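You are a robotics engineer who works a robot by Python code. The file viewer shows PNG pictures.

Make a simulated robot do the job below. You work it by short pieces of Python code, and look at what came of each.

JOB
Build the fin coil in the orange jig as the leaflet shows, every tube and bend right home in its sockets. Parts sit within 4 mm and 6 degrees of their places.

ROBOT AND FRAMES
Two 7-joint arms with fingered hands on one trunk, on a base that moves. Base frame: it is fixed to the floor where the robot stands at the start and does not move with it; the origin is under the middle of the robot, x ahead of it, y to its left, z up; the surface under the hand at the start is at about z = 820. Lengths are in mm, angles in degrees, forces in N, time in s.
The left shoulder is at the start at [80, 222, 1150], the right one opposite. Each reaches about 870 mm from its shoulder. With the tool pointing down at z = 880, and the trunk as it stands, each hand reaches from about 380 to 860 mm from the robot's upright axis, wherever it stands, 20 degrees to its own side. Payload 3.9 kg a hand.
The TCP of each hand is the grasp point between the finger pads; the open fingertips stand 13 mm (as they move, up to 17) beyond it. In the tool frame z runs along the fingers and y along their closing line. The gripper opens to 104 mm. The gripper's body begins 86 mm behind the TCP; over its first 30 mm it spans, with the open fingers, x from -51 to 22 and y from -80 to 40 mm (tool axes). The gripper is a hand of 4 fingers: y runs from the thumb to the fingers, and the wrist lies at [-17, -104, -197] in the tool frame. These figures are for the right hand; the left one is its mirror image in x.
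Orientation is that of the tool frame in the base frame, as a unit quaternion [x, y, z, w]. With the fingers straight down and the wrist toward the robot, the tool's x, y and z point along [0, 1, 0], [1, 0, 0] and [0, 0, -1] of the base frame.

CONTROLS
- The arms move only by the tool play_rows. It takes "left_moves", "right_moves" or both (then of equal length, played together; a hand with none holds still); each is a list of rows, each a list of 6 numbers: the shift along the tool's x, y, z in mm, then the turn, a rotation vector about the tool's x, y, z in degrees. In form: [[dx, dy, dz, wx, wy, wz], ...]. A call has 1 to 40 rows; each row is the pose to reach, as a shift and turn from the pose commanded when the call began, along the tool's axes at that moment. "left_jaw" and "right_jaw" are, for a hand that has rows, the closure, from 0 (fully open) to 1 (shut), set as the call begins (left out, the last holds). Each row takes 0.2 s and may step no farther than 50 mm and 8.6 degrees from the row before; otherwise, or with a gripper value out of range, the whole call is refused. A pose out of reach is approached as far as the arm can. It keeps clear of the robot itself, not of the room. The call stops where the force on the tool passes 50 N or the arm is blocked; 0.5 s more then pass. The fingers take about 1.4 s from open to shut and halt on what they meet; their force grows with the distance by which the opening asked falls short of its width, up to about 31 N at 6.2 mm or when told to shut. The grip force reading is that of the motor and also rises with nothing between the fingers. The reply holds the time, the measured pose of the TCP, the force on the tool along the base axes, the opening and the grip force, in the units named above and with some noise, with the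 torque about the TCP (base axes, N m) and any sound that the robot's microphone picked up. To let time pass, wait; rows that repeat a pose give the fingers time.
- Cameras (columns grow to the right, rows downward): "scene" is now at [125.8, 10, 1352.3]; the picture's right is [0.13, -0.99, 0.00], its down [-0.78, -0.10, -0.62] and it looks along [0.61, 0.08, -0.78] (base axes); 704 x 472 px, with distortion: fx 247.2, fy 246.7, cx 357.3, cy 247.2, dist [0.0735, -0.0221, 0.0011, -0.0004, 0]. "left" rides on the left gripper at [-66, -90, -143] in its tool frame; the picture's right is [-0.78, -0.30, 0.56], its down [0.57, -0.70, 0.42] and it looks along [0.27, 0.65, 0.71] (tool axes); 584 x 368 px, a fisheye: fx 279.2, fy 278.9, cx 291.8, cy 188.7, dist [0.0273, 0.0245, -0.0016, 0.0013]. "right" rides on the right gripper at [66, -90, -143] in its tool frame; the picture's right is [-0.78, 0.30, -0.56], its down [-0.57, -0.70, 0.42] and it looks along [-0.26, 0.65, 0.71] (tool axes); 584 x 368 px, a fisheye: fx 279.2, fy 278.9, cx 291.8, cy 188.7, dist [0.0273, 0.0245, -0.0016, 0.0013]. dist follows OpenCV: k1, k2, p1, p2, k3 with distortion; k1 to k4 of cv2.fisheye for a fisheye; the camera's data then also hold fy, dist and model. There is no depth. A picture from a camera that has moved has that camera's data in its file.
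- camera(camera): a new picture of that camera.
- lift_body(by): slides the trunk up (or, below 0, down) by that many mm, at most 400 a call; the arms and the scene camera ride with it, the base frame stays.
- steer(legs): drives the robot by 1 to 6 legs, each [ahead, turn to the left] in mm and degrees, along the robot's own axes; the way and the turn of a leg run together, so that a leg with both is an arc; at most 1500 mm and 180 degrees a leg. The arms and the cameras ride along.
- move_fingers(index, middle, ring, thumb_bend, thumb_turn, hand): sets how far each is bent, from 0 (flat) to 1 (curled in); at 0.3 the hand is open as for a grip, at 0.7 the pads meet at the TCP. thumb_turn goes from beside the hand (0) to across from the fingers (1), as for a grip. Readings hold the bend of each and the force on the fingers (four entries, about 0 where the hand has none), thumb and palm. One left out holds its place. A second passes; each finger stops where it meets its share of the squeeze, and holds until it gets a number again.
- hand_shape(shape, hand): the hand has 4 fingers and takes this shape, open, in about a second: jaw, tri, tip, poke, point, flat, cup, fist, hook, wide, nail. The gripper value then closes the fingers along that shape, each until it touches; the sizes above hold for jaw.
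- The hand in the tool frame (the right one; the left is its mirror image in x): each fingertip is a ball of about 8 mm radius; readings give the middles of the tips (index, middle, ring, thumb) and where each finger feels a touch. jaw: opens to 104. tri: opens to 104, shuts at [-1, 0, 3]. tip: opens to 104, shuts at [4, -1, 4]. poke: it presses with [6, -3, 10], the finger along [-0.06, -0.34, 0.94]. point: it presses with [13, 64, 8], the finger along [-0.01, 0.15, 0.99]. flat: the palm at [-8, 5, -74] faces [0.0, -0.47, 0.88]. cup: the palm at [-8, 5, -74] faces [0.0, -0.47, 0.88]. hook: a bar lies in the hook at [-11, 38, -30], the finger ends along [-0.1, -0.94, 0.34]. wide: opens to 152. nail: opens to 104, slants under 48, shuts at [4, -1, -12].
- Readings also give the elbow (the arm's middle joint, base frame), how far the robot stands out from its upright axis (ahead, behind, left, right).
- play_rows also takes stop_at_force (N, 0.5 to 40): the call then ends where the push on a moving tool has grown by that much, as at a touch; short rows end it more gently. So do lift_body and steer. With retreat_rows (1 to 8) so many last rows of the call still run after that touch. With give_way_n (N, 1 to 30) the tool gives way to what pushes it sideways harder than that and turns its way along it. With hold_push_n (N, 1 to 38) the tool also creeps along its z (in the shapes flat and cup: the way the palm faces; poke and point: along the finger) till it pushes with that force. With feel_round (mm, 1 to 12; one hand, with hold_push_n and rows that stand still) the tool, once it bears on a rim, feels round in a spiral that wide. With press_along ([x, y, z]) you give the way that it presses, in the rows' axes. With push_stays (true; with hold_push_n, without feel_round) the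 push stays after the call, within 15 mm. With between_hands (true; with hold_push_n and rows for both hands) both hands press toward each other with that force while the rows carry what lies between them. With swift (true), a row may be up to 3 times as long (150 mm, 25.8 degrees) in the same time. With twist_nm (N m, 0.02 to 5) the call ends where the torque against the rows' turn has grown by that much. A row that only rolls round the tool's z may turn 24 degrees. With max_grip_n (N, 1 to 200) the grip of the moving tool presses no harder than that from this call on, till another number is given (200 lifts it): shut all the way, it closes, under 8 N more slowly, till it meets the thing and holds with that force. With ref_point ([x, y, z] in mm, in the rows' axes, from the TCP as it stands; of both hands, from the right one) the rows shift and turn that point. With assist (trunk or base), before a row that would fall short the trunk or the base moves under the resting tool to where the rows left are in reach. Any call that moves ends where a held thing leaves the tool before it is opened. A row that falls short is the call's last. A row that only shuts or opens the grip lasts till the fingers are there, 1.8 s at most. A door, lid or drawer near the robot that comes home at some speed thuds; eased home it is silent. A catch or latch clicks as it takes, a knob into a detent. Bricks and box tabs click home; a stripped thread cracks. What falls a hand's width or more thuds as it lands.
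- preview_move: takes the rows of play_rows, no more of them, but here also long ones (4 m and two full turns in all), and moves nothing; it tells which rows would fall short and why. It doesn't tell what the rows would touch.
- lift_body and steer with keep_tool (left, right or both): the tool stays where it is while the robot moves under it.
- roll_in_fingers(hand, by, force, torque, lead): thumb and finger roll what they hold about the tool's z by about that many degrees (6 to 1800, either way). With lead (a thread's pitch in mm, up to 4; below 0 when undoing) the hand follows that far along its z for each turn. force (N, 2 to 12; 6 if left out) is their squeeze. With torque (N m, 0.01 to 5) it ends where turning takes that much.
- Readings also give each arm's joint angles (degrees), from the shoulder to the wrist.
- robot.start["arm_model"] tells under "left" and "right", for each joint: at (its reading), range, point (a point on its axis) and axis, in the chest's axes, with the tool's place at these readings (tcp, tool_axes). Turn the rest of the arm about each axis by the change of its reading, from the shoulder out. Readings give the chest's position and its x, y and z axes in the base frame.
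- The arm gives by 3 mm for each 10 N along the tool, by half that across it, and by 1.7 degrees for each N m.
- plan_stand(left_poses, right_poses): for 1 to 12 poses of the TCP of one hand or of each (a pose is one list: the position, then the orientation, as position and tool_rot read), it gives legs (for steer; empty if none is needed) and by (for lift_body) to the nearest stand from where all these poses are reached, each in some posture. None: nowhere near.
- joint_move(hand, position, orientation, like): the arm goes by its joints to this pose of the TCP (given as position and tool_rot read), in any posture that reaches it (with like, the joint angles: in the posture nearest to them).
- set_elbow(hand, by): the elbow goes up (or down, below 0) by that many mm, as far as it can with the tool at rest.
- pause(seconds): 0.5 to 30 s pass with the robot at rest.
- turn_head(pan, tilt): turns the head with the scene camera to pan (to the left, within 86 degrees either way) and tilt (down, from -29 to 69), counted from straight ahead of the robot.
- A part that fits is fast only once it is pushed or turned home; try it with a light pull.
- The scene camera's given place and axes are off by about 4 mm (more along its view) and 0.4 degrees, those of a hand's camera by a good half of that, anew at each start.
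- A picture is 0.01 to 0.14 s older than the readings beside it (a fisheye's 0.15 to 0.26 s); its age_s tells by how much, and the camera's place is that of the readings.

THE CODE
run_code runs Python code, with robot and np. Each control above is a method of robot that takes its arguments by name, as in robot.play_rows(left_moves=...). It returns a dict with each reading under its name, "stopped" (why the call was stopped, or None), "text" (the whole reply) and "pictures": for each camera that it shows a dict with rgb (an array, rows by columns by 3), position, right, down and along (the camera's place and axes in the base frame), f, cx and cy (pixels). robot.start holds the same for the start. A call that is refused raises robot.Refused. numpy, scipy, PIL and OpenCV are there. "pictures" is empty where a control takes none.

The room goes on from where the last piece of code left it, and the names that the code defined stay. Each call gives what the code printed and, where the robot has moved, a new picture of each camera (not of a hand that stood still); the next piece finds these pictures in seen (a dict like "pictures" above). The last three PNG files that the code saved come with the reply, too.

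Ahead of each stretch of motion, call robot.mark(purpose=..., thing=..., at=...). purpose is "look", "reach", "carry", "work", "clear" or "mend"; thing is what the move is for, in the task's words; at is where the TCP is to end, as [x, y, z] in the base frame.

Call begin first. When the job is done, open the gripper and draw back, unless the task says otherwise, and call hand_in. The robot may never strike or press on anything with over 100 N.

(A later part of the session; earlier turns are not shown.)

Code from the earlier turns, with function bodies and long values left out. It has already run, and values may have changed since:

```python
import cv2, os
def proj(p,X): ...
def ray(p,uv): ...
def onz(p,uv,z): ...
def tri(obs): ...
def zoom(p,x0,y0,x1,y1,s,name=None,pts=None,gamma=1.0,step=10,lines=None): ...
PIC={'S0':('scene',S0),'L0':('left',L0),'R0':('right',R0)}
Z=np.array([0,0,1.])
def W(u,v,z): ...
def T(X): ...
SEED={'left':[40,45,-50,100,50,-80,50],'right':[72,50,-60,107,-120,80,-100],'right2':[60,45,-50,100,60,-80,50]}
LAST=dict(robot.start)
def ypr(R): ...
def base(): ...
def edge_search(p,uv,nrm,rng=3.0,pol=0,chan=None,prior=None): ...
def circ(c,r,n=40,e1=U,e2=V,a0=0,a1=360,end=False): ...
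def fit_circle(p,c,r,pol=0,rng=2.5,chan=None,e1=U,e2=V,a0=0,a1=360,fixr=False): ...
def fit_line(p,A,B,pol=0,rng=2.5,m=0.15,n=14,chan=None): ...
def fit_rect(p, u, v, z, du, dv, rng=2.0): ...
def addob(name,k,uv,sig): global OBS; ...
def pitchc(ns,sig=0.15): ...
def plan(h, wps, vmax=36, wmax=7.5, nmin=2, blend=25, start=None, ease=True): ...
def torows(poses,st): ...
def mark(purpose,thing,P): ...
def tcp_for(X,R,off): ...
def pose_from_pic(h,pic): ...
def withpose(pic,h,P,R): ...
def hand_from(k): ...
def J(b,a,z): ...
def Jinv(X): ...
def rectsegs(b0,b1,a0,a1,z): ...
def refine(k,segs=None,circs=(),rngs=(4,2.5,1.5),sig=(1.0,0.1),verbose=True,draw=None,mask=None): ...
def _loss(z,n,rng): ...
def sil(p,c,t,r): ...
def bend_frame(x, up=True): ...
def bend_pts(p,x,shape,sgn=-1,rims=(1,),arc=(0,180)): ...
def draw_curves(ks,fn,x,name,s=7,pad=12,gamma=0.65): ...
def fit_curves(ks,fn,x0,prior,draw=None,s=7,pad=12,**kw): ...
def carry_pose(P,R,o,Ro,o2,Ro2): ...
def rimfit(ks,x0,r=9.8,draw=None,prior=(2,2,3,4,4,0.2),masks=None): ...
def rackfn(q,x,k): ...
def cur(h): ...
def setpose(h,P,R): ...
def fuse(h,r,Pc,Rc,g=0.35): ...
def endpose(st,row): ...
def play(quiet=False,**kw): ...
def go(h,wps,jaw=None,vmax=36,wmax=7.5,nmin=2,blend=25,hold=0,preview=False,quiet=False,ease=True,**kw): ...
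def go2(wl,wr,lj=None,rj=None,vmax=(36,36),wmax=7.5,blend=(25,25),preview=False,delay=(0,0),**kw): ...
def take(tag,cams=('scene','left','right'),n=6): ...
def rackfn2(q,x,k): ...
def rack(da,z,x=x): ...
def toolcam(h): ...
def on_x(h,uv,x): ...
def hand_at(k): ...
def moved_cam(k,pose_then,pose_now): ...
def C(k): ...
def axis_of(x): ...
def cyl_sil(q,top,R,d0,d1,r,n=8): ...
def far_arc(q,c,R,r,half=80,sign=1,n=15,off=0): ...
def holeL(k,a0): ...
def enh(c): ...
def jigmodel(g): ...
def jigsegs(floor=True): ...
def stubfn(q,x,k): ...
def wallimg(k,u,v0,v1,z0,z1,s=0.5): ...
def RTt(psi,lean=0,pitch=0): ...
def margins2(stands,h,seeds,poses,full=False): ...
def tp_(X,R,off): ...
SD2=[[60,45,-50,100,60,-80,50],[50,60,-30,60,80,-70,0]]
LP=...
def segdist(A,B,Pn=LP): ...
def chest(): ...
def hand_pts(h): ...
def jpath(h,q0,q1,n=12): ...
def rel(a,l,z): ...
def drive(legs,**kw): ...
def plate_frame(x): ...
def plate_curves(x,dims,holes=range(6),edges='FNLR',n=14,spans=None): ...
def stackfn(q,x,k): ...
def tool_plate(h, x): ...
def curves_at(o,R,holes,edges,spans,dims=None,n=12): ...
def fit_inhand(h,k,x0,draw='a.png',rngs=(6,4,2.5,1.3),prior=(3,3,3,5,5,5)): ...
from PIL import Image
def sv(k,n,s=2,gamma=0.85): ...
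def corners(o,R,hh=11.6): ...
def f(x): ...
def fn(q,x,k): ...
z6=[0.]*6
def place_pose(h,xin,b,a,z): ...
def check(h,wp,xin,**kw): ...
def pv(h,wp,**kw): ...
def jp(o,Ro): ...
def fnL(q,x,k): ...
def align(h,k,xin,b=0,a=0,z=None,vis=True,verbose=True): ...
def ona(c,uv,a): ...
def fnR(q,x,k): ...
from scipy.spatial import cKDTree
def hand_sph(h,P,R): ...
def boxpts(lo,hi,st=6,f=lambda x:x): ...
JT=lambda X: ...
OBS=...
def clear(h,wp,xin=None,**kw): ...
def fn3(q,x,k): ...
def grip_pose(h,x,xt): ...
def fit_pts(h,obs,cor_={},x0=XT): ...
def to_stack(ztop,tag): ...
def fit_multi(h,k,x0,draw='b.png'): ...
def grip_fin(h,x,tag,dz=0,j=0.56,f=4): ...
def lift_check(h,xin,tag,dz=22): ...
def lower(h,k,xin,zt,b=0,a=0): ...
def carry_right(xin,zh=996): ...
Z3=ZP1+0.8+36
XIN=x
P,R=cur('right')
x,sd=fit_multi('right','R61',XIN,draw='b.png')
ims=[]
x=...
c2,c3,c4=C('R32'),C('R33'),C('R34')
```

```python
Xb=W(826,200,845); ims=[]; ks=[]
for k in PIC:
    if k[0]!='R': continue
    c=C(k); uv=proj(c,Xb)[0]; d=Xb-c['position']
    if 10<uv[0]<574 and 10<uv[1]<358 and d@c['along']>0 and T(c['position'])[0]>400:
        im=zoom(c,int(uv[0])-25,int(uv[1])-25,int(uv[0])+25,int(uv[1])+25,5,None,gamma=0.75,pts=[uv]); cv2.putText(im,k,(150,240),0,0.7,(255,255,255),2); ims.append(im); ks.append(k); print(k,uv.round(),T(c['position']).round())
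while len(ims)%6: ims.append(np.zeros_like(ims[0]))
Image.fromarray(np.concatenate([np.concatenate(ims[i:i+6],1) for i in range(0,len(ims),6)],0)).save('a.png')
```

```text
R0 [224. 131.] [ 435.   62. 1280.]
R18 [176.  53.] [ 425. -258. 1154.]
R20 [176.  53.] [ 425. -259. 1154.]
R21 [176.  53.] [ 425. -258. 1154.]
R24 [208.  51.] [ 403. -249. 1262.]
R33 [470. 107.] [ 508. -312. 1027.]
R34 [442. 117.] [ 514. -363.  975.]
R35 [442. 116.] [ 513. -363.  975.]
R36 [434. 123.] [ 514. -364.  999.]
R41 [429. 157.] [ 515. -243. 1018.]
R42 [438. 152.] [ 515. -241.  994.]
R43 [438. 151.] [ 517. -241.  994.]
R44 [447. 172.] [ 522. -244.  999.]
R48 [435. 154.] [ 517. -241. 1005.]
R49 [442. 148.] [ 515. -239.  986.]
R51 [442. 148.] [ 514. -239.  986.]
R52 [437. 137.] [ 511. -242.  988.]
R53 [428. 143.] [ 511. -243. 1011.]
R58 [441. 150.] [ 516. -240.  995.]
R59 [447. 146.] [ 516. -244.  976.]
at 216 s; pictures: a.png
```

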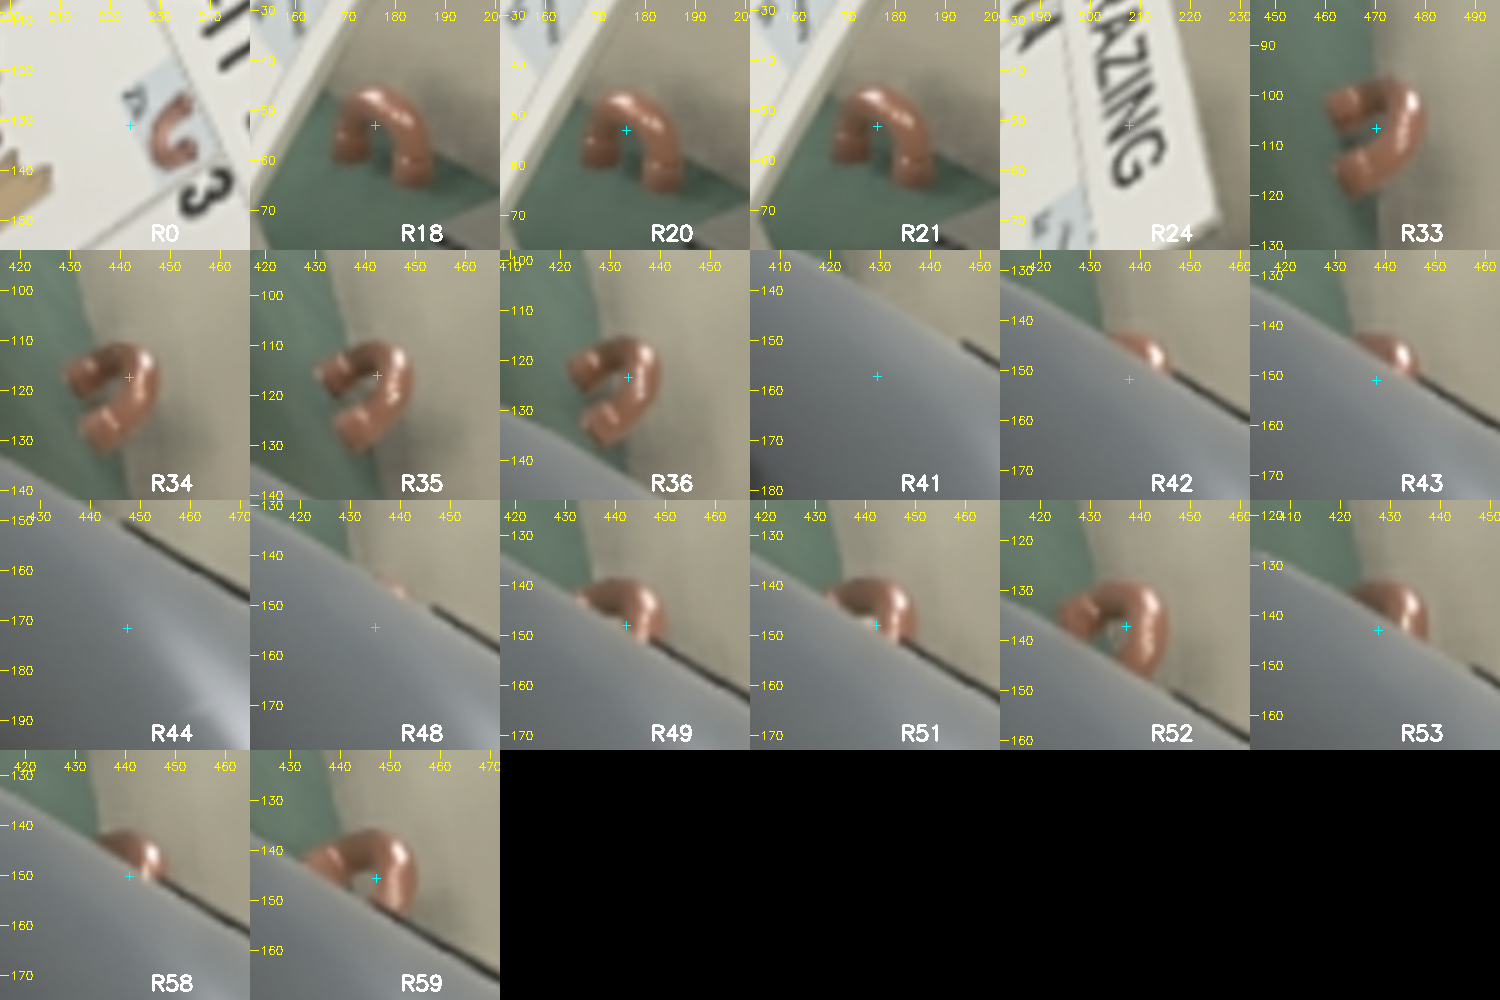

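```python
Xb=W(412,22,845); ims=[]
for k in ['R40','R42','R43','R44','R49','R51','R52','R59','S41','L40','R41','R48']:
    c=C(k); uv=proj(c,Xb)[0]
    im=zoom(c,int(uv[0])-30,int(uv[1])-30,int(uv[0])+30,int(uv[1])+30,6,None,gamma=0.75,pts=[uv]); cv2.putText(im,k,(250,350),0,0.7,(255,255,255),2); ims.append(im[:360,:360])
Image.fromarray(np.concatenate([np.concatenate(ims[i:i+4],1) for i in range(0,len(ims),4)],0)).save('a.png')
```

```text
at 216 s; pictures: a.png
```

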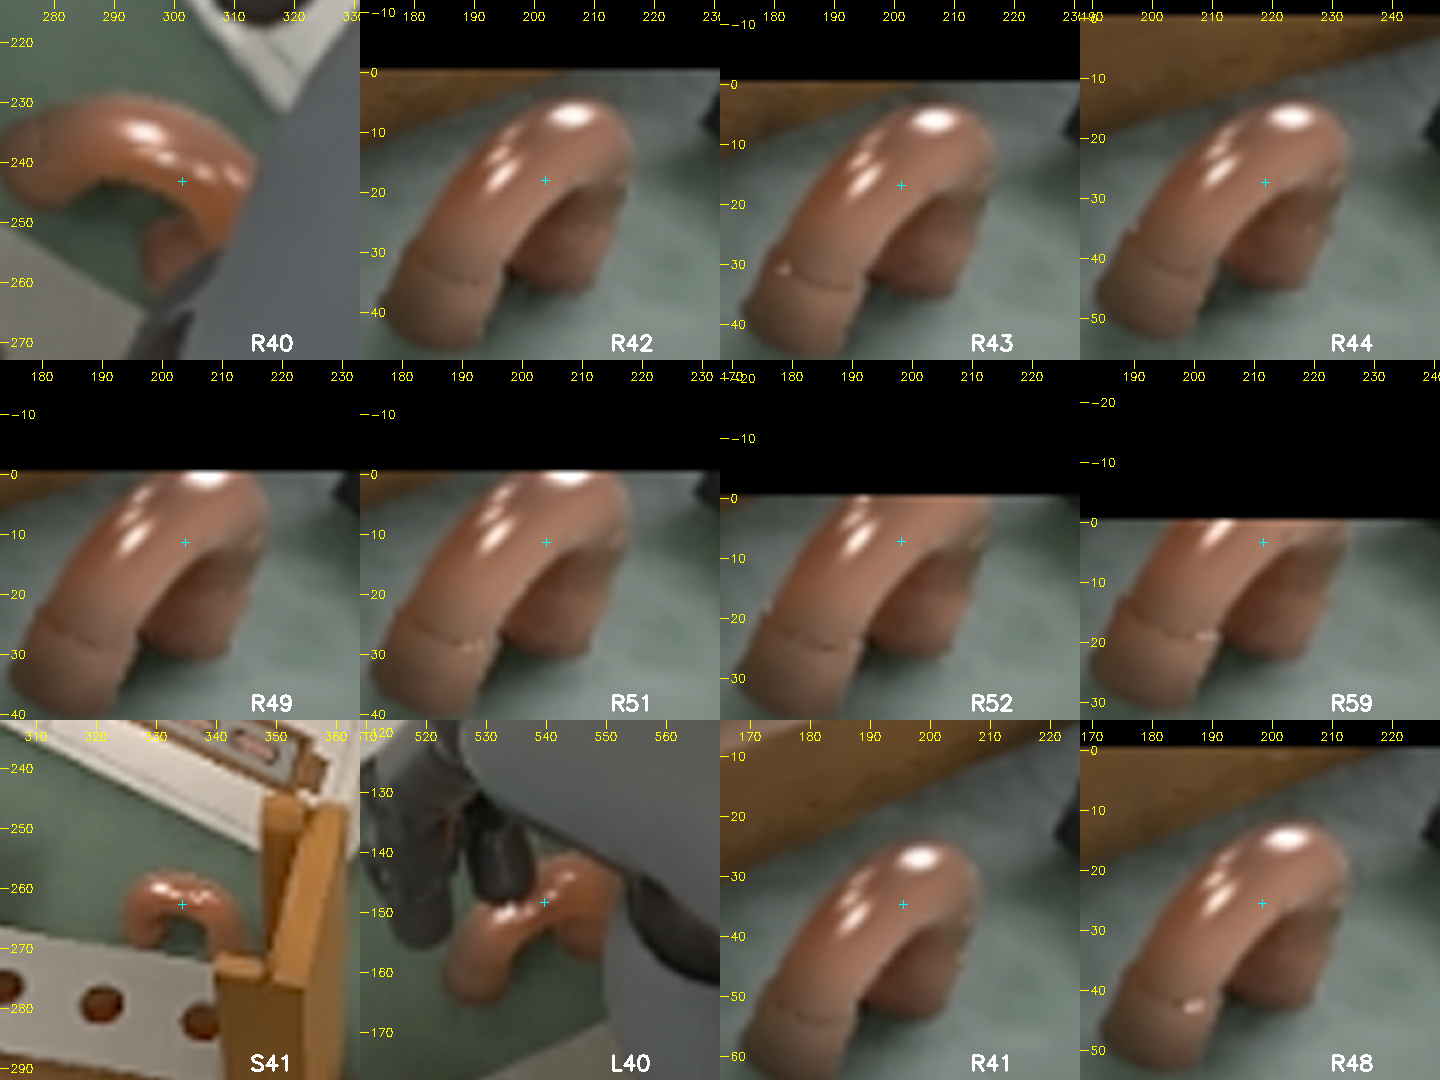

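```python
def arch_curves(p,o,R,shape,arc=(0,180),socks=(-1,1)):
    h,rt,rr,hs=shape; eb,ea,ez=R.T; ang=np.radians(np.linspace(arc[0],arc[1],15))
    c=o+h*ez+19*(np.cos(ang)[:,None]*ea+np.sin(ang)[:,None]*ez); t=-np.sin(ang)[:,None]*ea+np.cos(ang)[:,None]*ez
    out=list(sil(p,c,t,rt))
    for g in socks:
        cc=o+g*19*ea+np.linspace(1,hs-1,4)[:,None]*ez; out+=list(sil(p,cc,np.tile(ez,(4,1)),rr))
        d=p['position']-(o+g*19*ea); s=1 if d@ez>0 else -1; a0=np.arctan2(d@ea,d@eb)+(0 if s>0 else np.pi); aa=a0+np.radians(np.linspace(-70,70,7))
        out.append(o+g*19*ea+rr*(np.cos(aa)[:,None]*eb+np.sin(aa)[:,None]*ea))
    return out
def tframe(u,v,z,yaw): return plate_frame([u,v,z,yaw,0,0])
fb=lambda q,x,k:arch_curves(q,*tframe(x[0],x[1],820,x[2]),x[3:7])
refine('L37',verbose=False); refine('S41',segs=jigsegs(False))
xB,sd=fit_curves(['R44','L37','S33'],fb,[412,22,0,19,7.6,9,14],[5,5,15,4,1,1,0.01],rngs=(4,3,2,1.3),draw='a.png',s=5,pad=6); print(xB.round(2),sd.round(2))
SHA=xB[3:7]
fc=lambda q,x,k:arch_curves(q,*tframe(x[0],x[1],820,x[2]),SHA)
xC,sd=fit_curves(['R21','R35','R52'],fc,[826,200,-10],[15,15,20],rngs=(4,3,2,1.3),draw='b.png',s=5,pad=6); print(xC.round(2),sd.round(2))
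for k in ['R21','R35']: print(k,fit_curves([k],fc,xC,[15,15,20],rngs=(3,2,1.3)))
```

```text
S41 ex [-0.07  0.25  0.   -0.02 -0.01  0.02] inl 67 / 79 med 0.08
[411.33  21.5   -3.78  13.97   7.83   9.12  14.  ] [0.21 0.35 0.69 0.49 0.18 0.23 0.01]
[829.25 201.22   9.62] [0.75 0.96 1.2 ]
R21 (array([831.65, 203.04,   9.41]), array([0.72, 0.85, 1.61]))
R35 (array([827.33, 198.93,  10.9 ]), array([1.17, 1.93, 1.79]))
at 216 s; pictures: a.png, b.png
```

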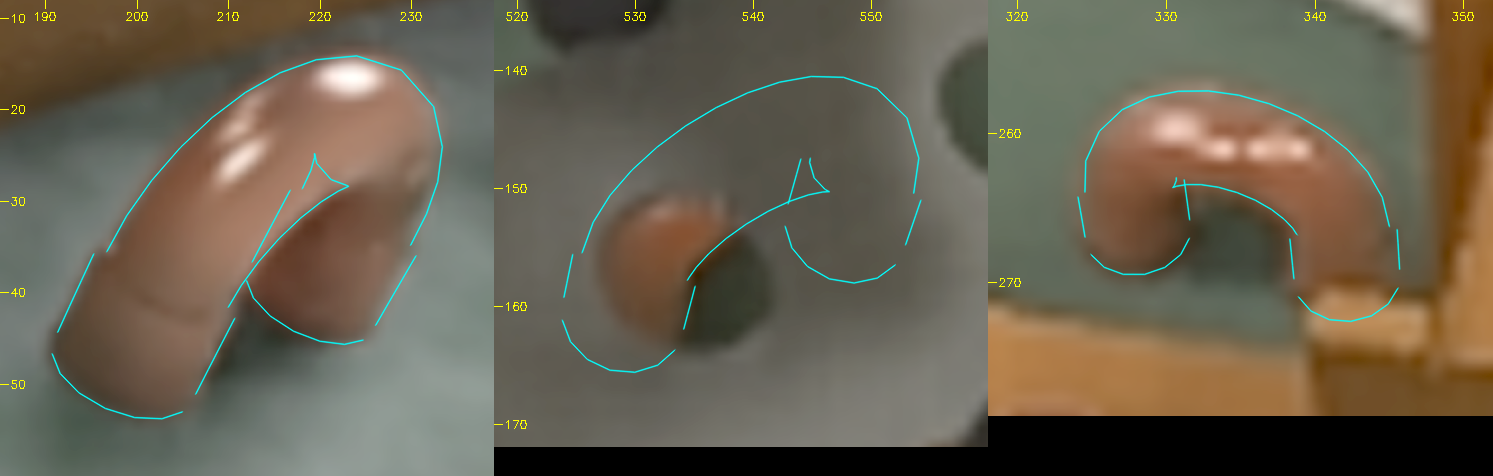

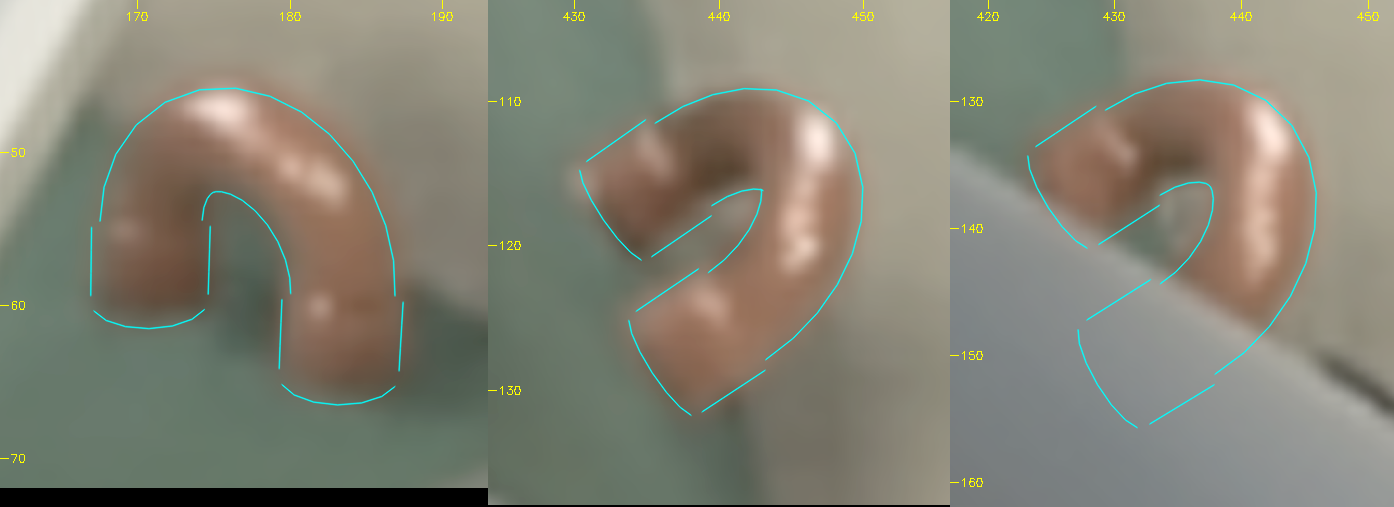

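```python
def toolview(k,kh,x0,name,s=4,y0=-190,y1=90,z0=-290,z1=30):
    c=C(k); P,R=PIC[kh][1]['tcp']
    ys=np.arange(y1,y0,-1/s); zs=np.arange(z0,z1,1/s); yy,zz=np.meshgrid(ys,zs)
    X=P+x0*R[:,0]+yy.reshape(-1,1)*R[:,1]+zz.reshape(-1,1)*R[:,2]
    m=proj(c,X).reshape(len(zs),len(ys),2).astype(np.float32); im=cv2.remap(c['rgb'],m[...,0],m[...,1],cv2.INTER_CUBIC); im=np.ascontiguousarray((255*(im/255.)**0.7).astype(np.uint8))
    for y in range(y0+10,y1,20):
        x=int((y1-y)*s); cv2.line(im,(x,0),(x,im.shape[0]),(255,255,0) if y==0 else (90,90,0),1); cv2.putText(im,str(y),(x-12,14),0,0.4,(255,255,0),1)
    for z in range(z0+10,z1,20):
        y=int((z-z0)*s); cv2.line(im,(0,y),(im.shape[1],y),(255,255,0) if z==0 else (90,90,0),1); cv2.putText(im,str(z),(2,y-2),0,0.4,(255,255,0),1)
    Image.fromarray(im).save(name)
toolview('S33','R33',5,'a.png',s=3.5); toolview('S32','R32',5,'b.png',s=3.5)
```

```text
at 216 s; pictures: a.png, b.png
```

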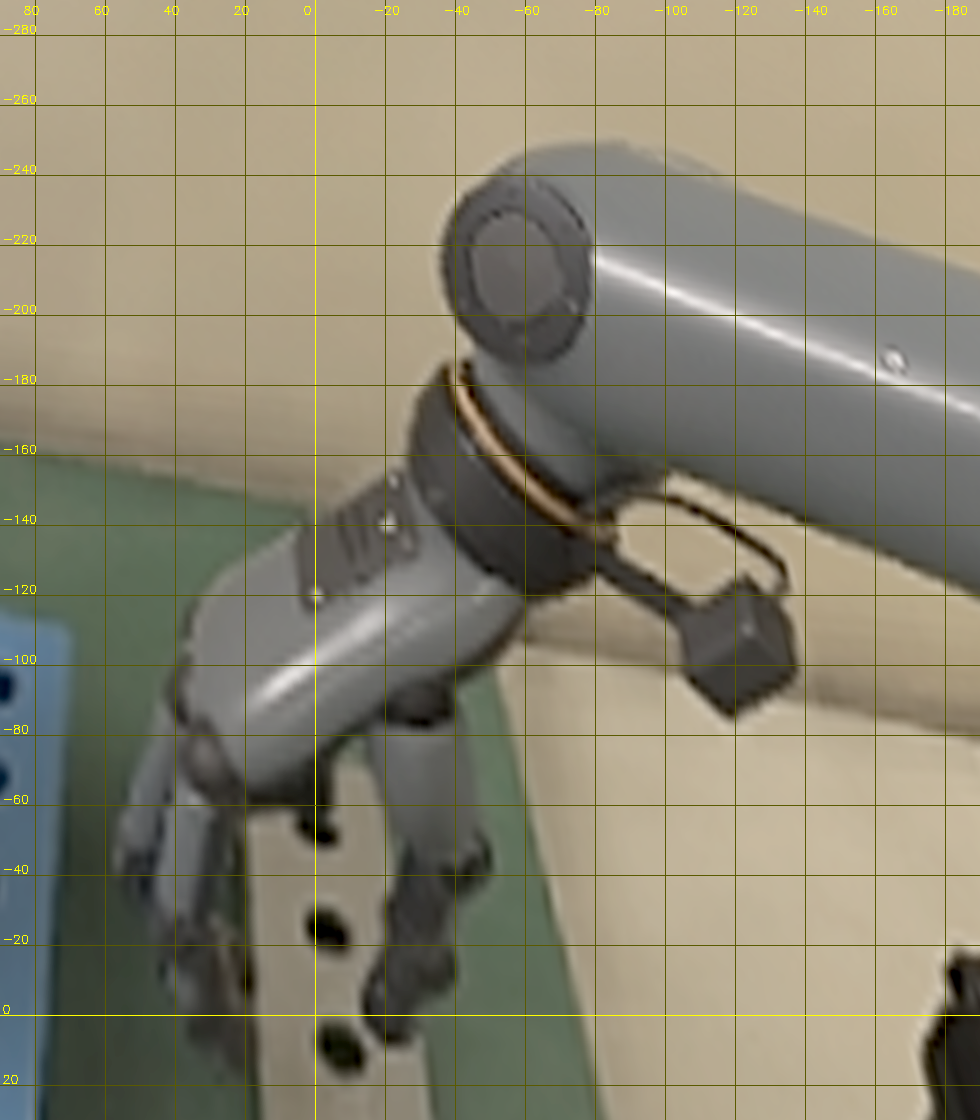

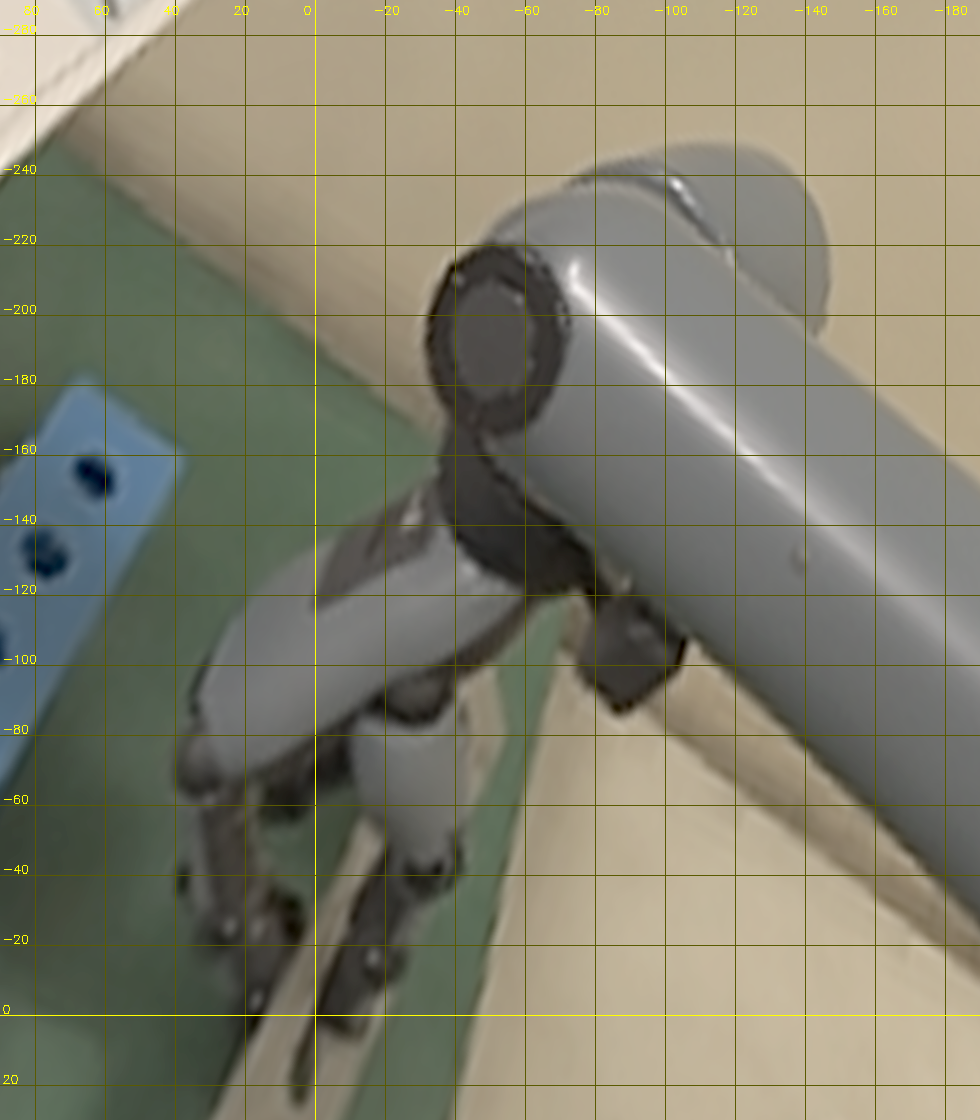

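```python
take(62,('scene','left'))
cs_,cl=C('S62'),C('L62')
zoom(cs_,0,230,520,472,2.8,'a.png',gamma=0.6,step=20); zoom(cl,230,180,584,368,4,'b.png',gamma=0.6,step=20); zoom(cs_,0,0,280,320,4,'c.png',gamma=0.7,step=20)
print([k for k in PIC if k[0]=='S']); print(base())
```

```text
['S0', 'S1', 'S2', 'S3', 'S4', 'S5', 'S6', 'S7', 'S8', 'S10', 'S12', 'S14', 'S15', 'S16', 'S17', 'S18', 'S19', 'S20', 'S21', 'S22', 'S23', 'S24', 'S25', 'S26', 'S27', 'S30', 'S31', 'S32', 'S33', 'S37', 'S41', 'S42', 'S48', 'S51', 'S58', 'S62']
(array([ -59.9, -135.5, 1142.4]), np.float64(19.14))
at 216 s; pictures: a.png, b.png, c.png
```

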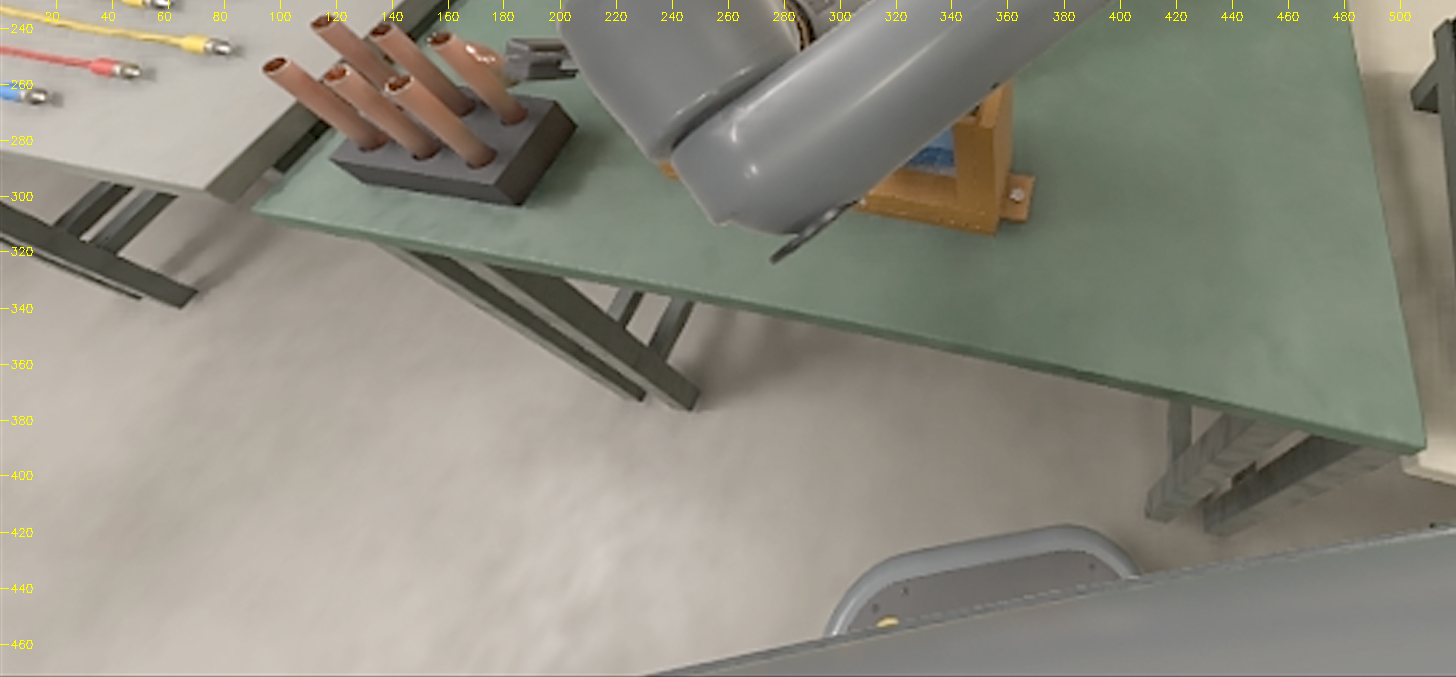

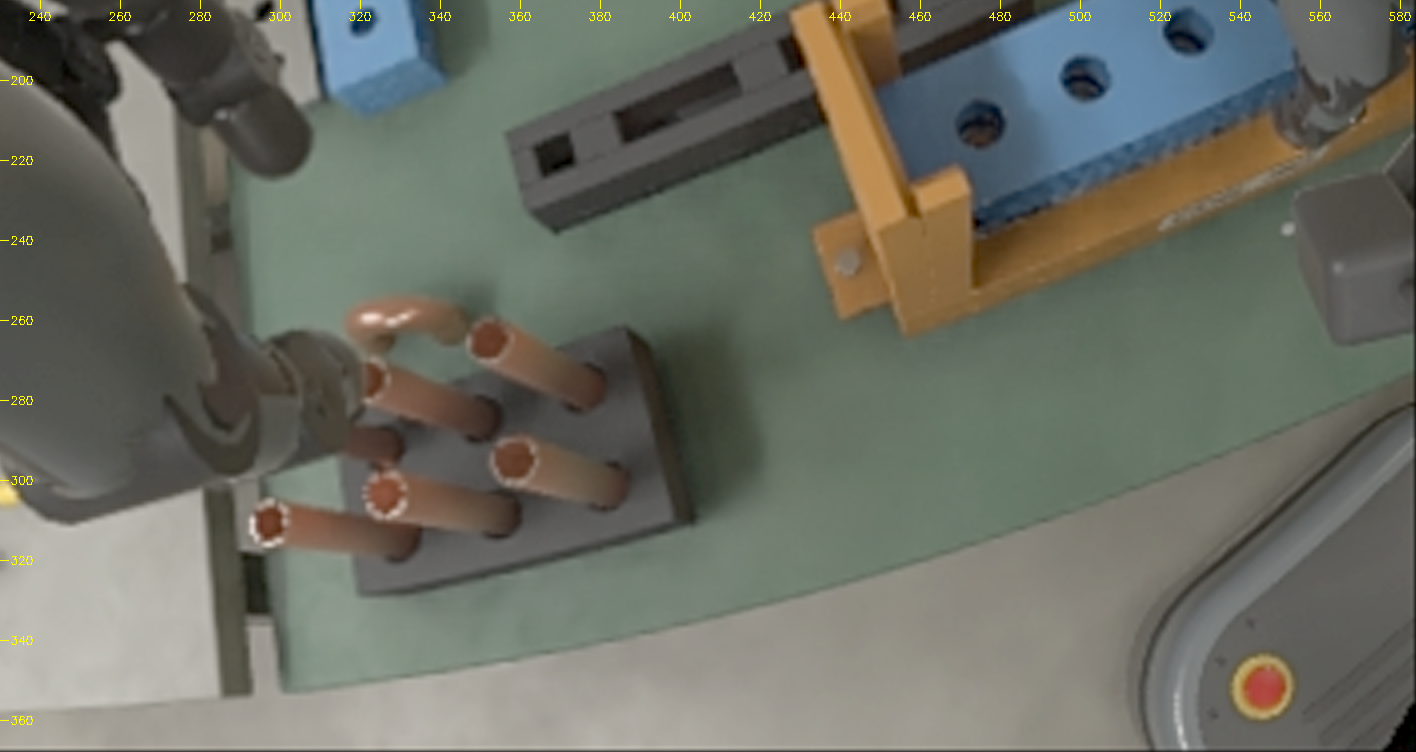

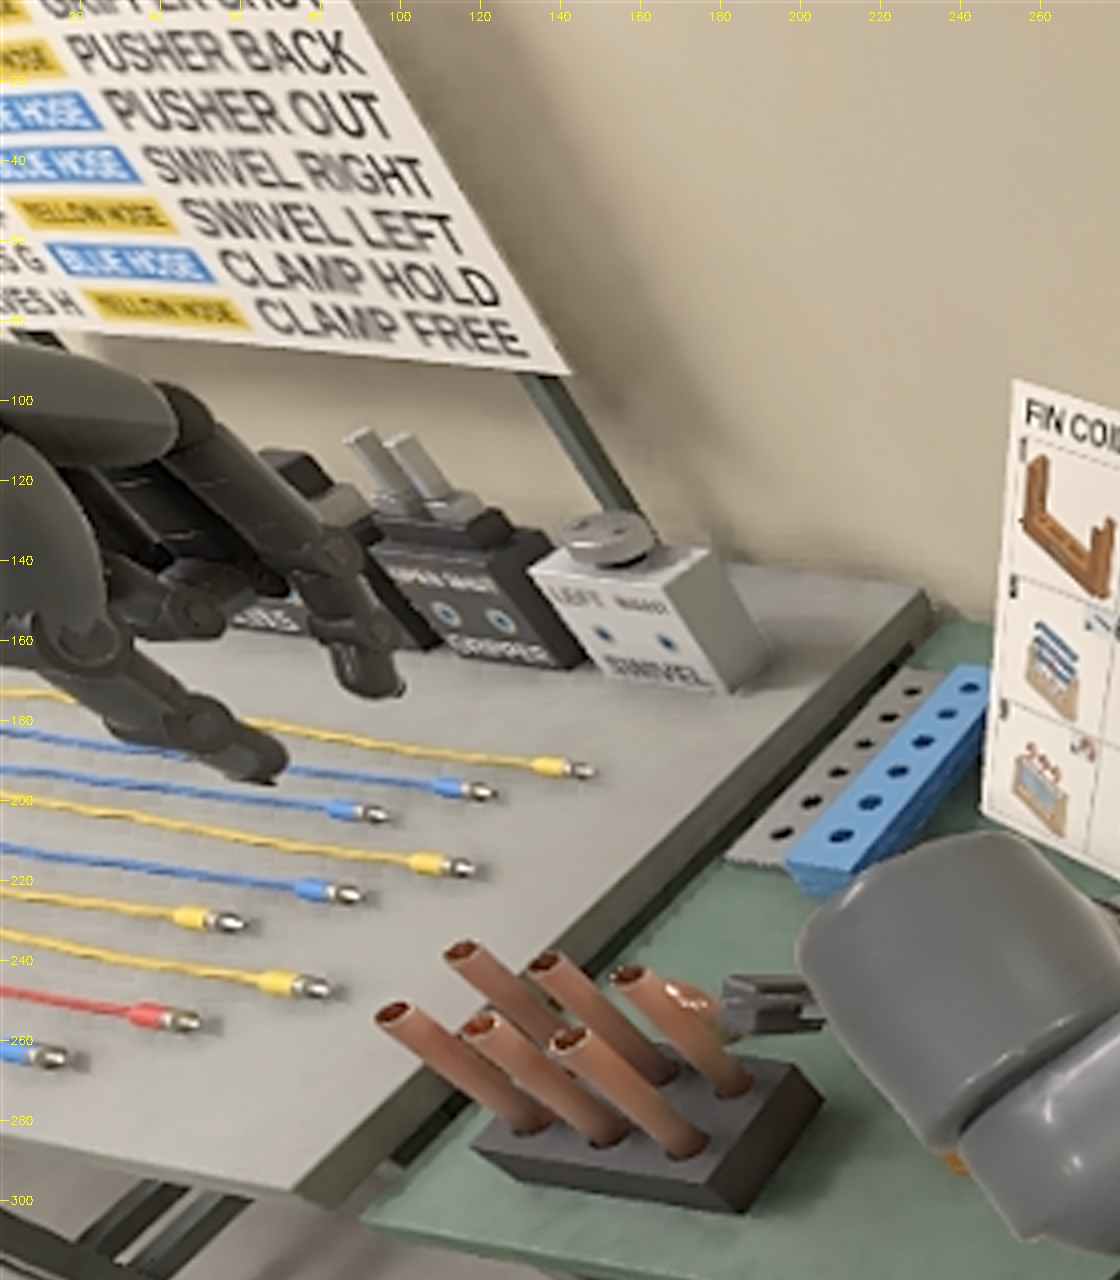

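```python
X,e=tri([(cs_,(317.5,453.5)),(cl,(545.5,352))]); print('estop',T(X).round(),e)
cpos,Rc=chest(); toR=lambda X:((np.ravel(X)-cpos)@Rc)[:2].round()
print('estop rel',toR(X))
for zb in (200,260):
    print(zb,'S',[toR(onz(cs_,uv,zb)) for uv in((295,455),(305,438),(322,427),(350,421),(380,417),(395,422),(406,434))])
    print(zb,'L',[toR(onz(cl,uv,zb)) for uv in((516,366),(516,348),(524,330),(550,304),(582,278))])
print('legs',[T(np.ravel(onz(cs_,uv,0))).round() for uv in((247,377),(250,370),(229,373),(410,415),(418,416),(431,421),(64,340),(70,334),(49,336))])
for n,uv,z in (('box front right foot',(182,173),848),('box back right foot',(193,166),848),('box front left',(157,170),848),('bench corner',(75,298),848),('bench back corner',(229,146),848),('post',(165,137),900)):
    print(n,T(np.ravel(onz(cs_,uv,z))).round())
Xf=np.ravel(onz(cs_,(182,173),848)); print([ (z,proj(cs_,Xf+(z-848)*Z)[0].round()) for z in(900,920,940,960)])
print('sign corner',[T(np.ravel(onz(cs_,(143,93),z))).round() for z in(1000,1030,1060,1090)])
```

```text
estop [ 49.  28. 288.] [array([-1.8,  2.8]), array([ 0.4, -2.7])]
estop rel [157. 118.]
200 S [array([174., 200.]), array([214., 166.]), array([235., 104.]), array([237.,   1.]), array([ 233., -112.]), array([ 211., -165.]), array([ 172., -195.])]
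200 L [array([154., 216.]), array([203., 182.]), array([235., 126.]), array([245.,   5.]), array([ 234., -138.])]
260 S [array([171., 189.]), array([209., 157.]), array([230.,  98.]), array([232.,   0.]), array([ 228., -107.]), array([ 207., -156.]), array([ 170., -186.])]
260 L [array([166., 218.]), array([213., 187.]), array([242., 134.]), array([252.,  19.]), array([ 242., -116.])]
legs [array([259., 475.,   0.]), array([290., 475.,   0.]), array([261., 568.,   0.]), array([ 254., -305.,    0.]), array([ 257., -340.,    0.]), array([ 251., -396.,    0.]), array([ 264., 1472.,    0.]), array([ 296., 1470.,    0.]), array([ 268., 1566.,    0.])]
box front right foot [674. 608. 848.]
box back right foot [718. 598. 848.]
box front left [672. 695. 848.]
bench corner [217. 536. 848.]
bench back corner [868. 549. 848.]
post [790. 718. 900.]
[(900, array([173., 159.])), (920, array([169., 153.])), (940, array([165., 146.])), (960, array([161., 140.]))]
sign corner [array([ 877.,  795., 1000.]), array([ 806.,  717., 1030.]), array([ 735.,  639., 1060.]), array([ 665.,  560., 1090.])]
at 216 s; pictures: none, as the robot has not moved
```

```python
HT=np.array([[8.5,20,4,7.5],[9,29,-12,8.5],[10,35,-33,9.5],[10,30,-72,12],[-11,30,-78,12],[-33,27,-78,13],[-11,28,-42,9.5],[-11,-4,-46,8],[-11,14,-34,9],[-32,25,-46,9.5],[-31,-6,-53,8],[-31,12,-38,9],
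 [6,5,-98,19],[-32,5,-98,19],[-12,5,-98,22],[4,-30,-115,19],[-32,-30,-115,19],[0,-21,2.5,8],[0,-29,-14,10],[0,-34,-42,13],[0,-30,-75,16],[-17,-55,-132,33],[-17,-78,-162,35],[-17,-104,-197,42],[-17,-135,-235,40],[72,-97,-150,22],[40,-80,-145,10]],float)
def tri_pts(A,B,Cc,st=7):
    n=int(max(np.linalg.norm(B-A),np.linalg.norm(Cc-A))/st)+1; g=[(i/n,j/n) for i in range(n+1) for j in range(n+1-i)]; g=np.array(g); return A+g[:,:1]*(B-A)+g[:,1:]*(Cc-A)
ld=np.array([0.354,0.935,0]); BL=np.array([599,362,822.]); TL=np.array([735,303,1085.]); BK=np.array([772,296,822.])
FINS=np.concatenate([tri_pts(BL-s*ld,BK-s*ld,np.r_[(BK-s*ld)[:2],1000]) for s in(62,362)]+[tri_pts(BL-s*ld,TL-s*ld,np.r_[(BK-s*ld)[:2],1000]) for s in(62,362)])
print(BK-62*ld,BK-362*ld)
BOX=boxpts((670,596,848),(725,900,975),10); SIGN=boxpts((740,640,1020),(830,1000,1400),20)
LEAF=cKDTree(np.r_[LP,FINS]); OTH=cKDTree(np.r_[BOX,SIGN])
c3=C('R33'); zoom(c3,250,0,500,150,5.5,'b.png',gamma=0.75,step=20,pts=proj(c3,np.array([W(*p) for p in FINS[::9]])))
c5=C('R51'); zoom(c5,180,0,500,250,4,'a.png',gamma=0.75,step=20,pts=proj(c5,np.array([W(*p) for p in FINS[::9]])))
print([T(np.ravel(onz(c5,uv,823))).round() for uv in((262,58),(404,120))])
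```

```text
[750.05 238.03 822.  ] [643.85 -42.47 822.  ]
[array([488.,  52., 823.]), array([737., 212., 823.])]
at 216 s; pictures: b.png, a.png
```

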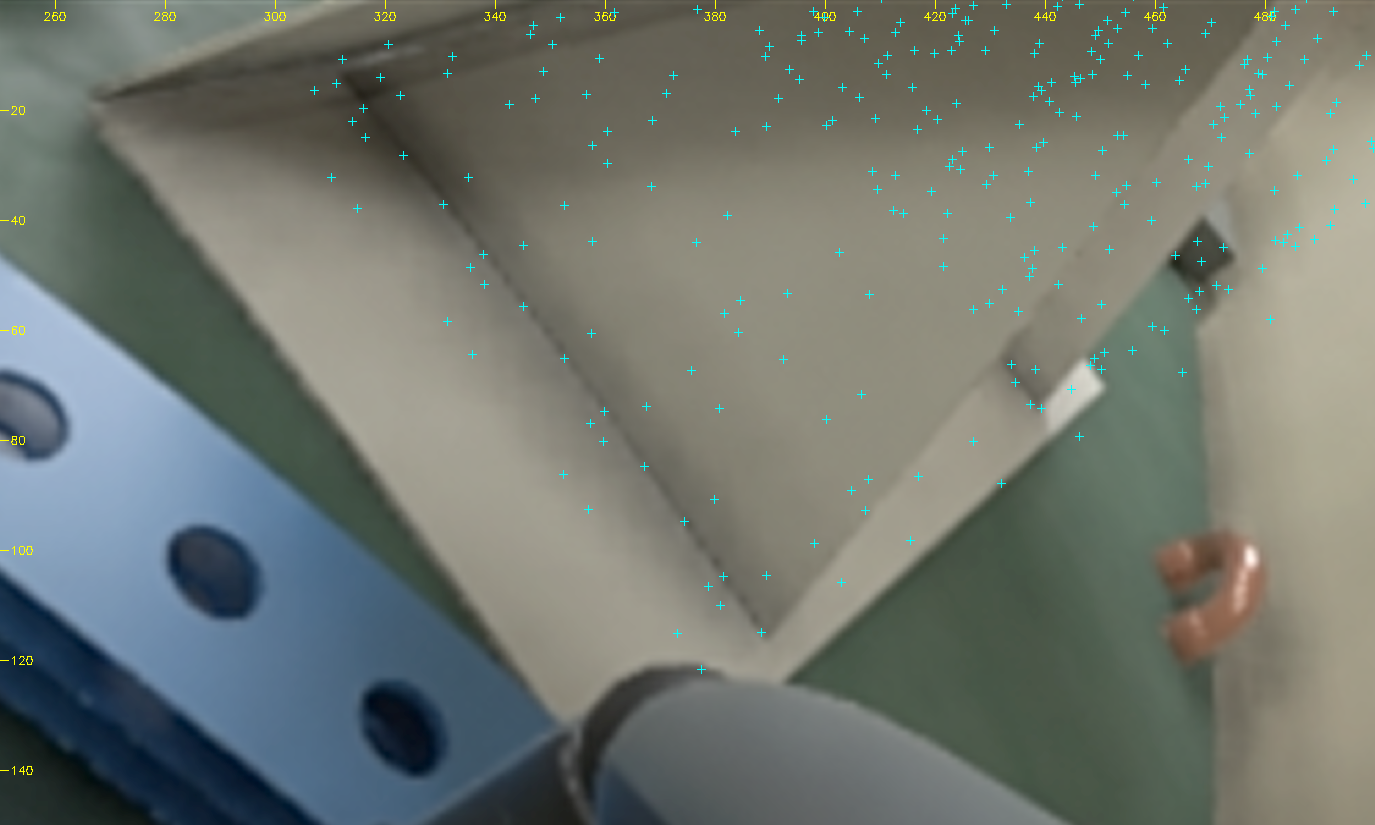

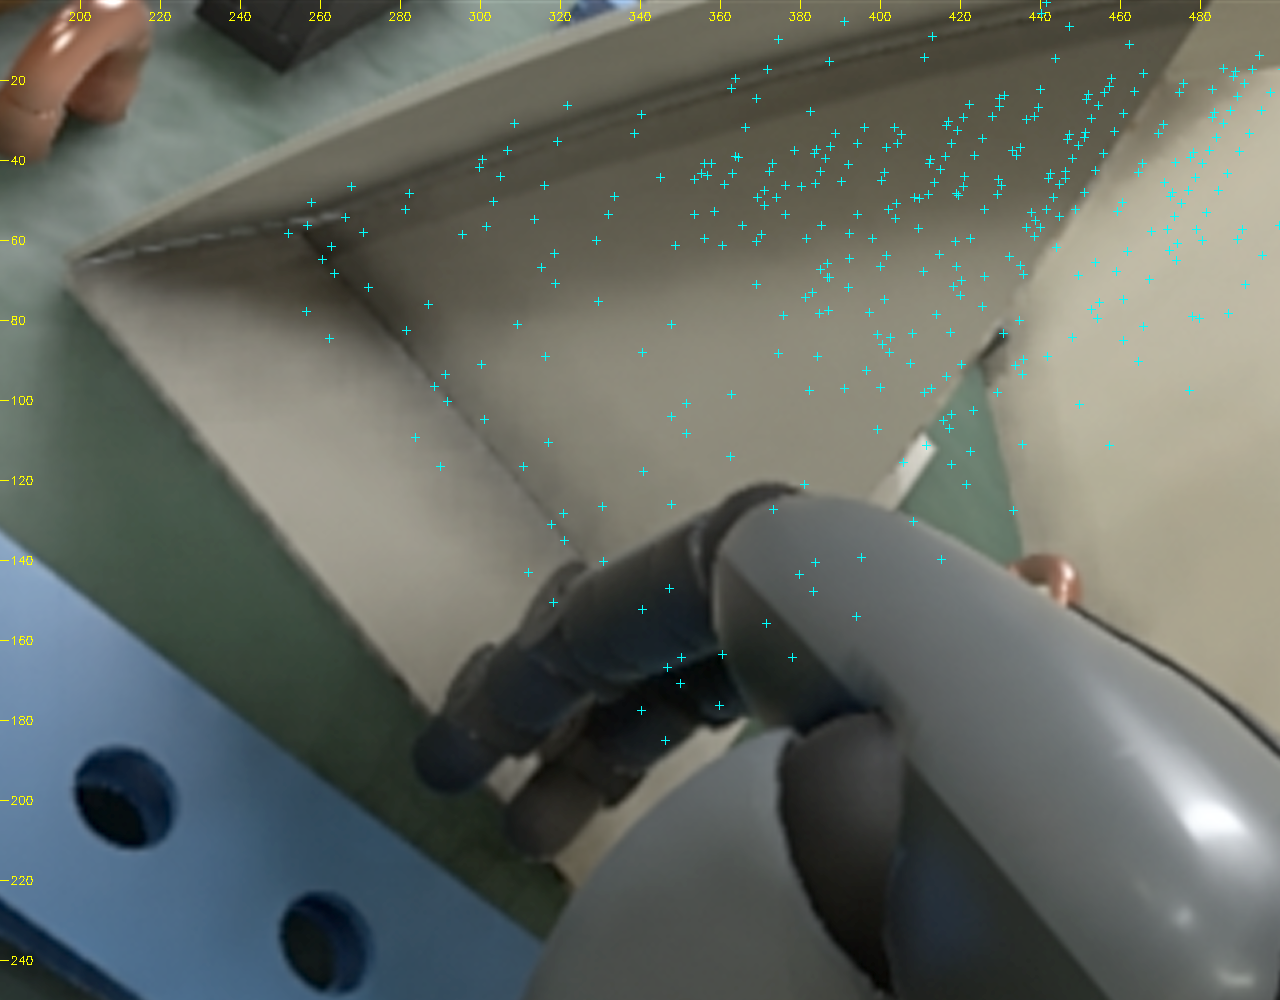

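```python
def onplane(c,uv,p0,n):
    v=T(ray(c,uv)[0]); o=T(c['position']); return o+v*((p0-o)@n)/(v@n)
p0=np.array([488,50,823.]); ln=np.array([0.935,-0.354,0])
for c,uv in ((c5,(420,90)),(c5,(440,63)),(c5,(478,2)),(c3,(389.5,116)),(c3,(478,2))):
    X=onplane(c,uv,p0,ld); print(X.round(),((X-p0)@ln).round())
print((BL-p0)@ld,(BL-p0)@ln,(np.array([737,212,823])-p0)@ld,(np.array([737,212,823])-p0)@ln)
```

```text
[618.   1. 931.] 139.0
[611.   3. 961.] 131.0
[ 593.   10. 1019.] 112.0
[650. -11. 822.] 173.0
[601.   7. 997.] 121.0
331.014 -6.662999999999983 239.616 175.46700000000004
at 216 s; pictures: none, as the robot has not moved
```

```python
FINS=np.concatenate([tri_pts(BL-s*ld,BL-s*ld+182*ln,BL-s*ld+116*ln+[0,0,200]) for s in(91,331)])
LP2=np.concatenate([tri_pts(BL,TL,BL-423*ld,8),tri_pts(TL-418*ld,TL,BL-423*ld,8)])
LEAF=cKDTree(np.r_[LP2,FINS]); OBS['leaf']=LEAF
def sphT(h,Pt,Rt_,HT=HT):
    S=HT.copy()
    if h=='left': S[:,0]*=-1
    return Pt+S[:,:3]@Rt_.T,S[:,3]
def hclear(h,Pt,Rt_):
    X,r=sphT(h,Pt,Rt_); return (868-X[:,0]-r).min(),(X[:,2]-r-820).min(),(LEAF.query(X)[0]-r).min()
yC=np.radians(xC[2]); eaC=np.array([-np.sin(yC),np.cos(yC),0]); oC=np.array([xC[0],xC[1],820.])
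pd=np.array([-7.5,28.5,1.5]); pd/=np.linalg.norm(pd); pc=np.array([-3.8,-0.2,3.2])
res=[]
for th in (90,70,50,30):
    t=np.radians(th); g=oC+[0,0,14]+19*(np.cos(t)*eaC+np.sin(t)*np.array([0,0,1.])); tg=-np.sin(t)*eaC+np.cos(t)*np.array([0,0,1.])
    for psi in range(-30,41,5):
        for lean in range(-85,-24,5):
            for pit in range(-30,21,5):
                R=RTt(psi,lean,pit); d=R@pd
                if abs(d@tg)>np.sin(np.radians(11)): continue
                P=g-R@pc; w,tb,lf=hclear('left',P,R); res.append((min(w*2,tb*2,lf),th,psi,lean,pit,w,tb,lf,np.degrees(np.arcsin(d@tg)),np.degrees(np.arcsin(d[2])),*(P+R@[17,-104,-197])))
res=np.array(sorted(res,reverse=True)); np.set_printoptions(linewidth=200,suppress=True)
for th in (90,70,50,30): print(res[res[:,1]==th][:7].round())
```

```text
[[  7.  90. -15. -70. -30.   6.   6.   7.   4.  23. 677. 368. 875.]
 [  7.  90. -20. -65. -30.   3.  10.  12.  10.  25. 691. 378. 885.]
 [  6.  90. -10. -70. -25.   5.   6.   6.   4.  21. 677. 367. 881.]
 [  5.  90. -15. -65. -25.   3.  10.  12.  10.  23. 691. 376. 892.]
 [  5.  90. -20. -70. -30.   3.   6.  14.   8.  23. 692. 380. 875.]
 [  4.  90. -15. -70. -25.   2.   6.  14.   8.  21. 692. 379. 881.]
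 [  4.  90. -10. -65. -20.   2.  11.  13.  10.  20. 691. 375. 899.]]
[[  8.  70. -10. -70. -25.   7.   5.   8.  11.  21. 676. 373. 879.]
 [  6.  70.  -5. -70. -20.   6.   5.   6.  10.  20. 676. 372. 885.]
 [  5.  70.   0. -70. -15.   6.   5.   5.   9.  18. 676. 371. 889.]
 [  3.  70.   5. -70. -10.   5.   5.   3.   8.  16. 676. 370. 894.]
 [  2.  70.  10. -70.  -5.   5.   5.   2.   8.  14. 677. 370. 897.]
 [  2.  70.  15. -70.   5.   1.   4.  16.  10.  11. 693. 381. 904.]
 [  2.  70.  15. -70.   0.   5.   4.   2.   7.  13. 677. 369. 901.]]
[[  2.  50.  20. -65.  10.   1.   4.  16.  11.   8. 694. 382. 921.]
 [  2.  50.  15. -70.   0.   6.   1.   5.  10.  13. 676. 375. 897.]
 [  2.  50.  25. -65.  15.   1.   3.  18.   9.   6. 695. 382. 923.]
 [  1.  50.  30. -65.  20.   1.   3.  19.   8.   4. 696. 382. 924.]
 [  1.  50.  20. -70.   5.   5.   1.   5.   9.  11. 677. 375. 900.]
 [  1.  50.  20. -60.  10.   1.   9.  11.  10.   6. 697. 375. 938.]
 [  0.  50.  35. -65.  20.   4.   3.   0.   4.   4. 682. 370. 924.]]
[[  2.  30.  20. -60.  10.   1.   4.  15.  10.   6. 696. 379. 933.]
 [  2.  30.  25. -60.  15.   1.   3.  16.   7.   4. 698. 379. 936.]
 [  1.  30.  30. -60.  20.   1.   2.  17.   5.   2. 699. 380. 937.]
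 [  1.  30.  20. -55.  10.   1.   8.   8.   8.   5. 699. 371. 950.]
 [  0.  30.  25. -55.  15.   0.   7.   9.   6.   2. 701. 371. 953.]
 [ -0.  30.  20. -50.  10.  -0.  13.   1.   7.   3. 702. 362. 966.]
 [ -0.  30.  30. -55.  20.  -0.   6.  11.   3.  -0. 704. 372. 955.]]
at 216 s; pictures: none, as the robot has not moved
```

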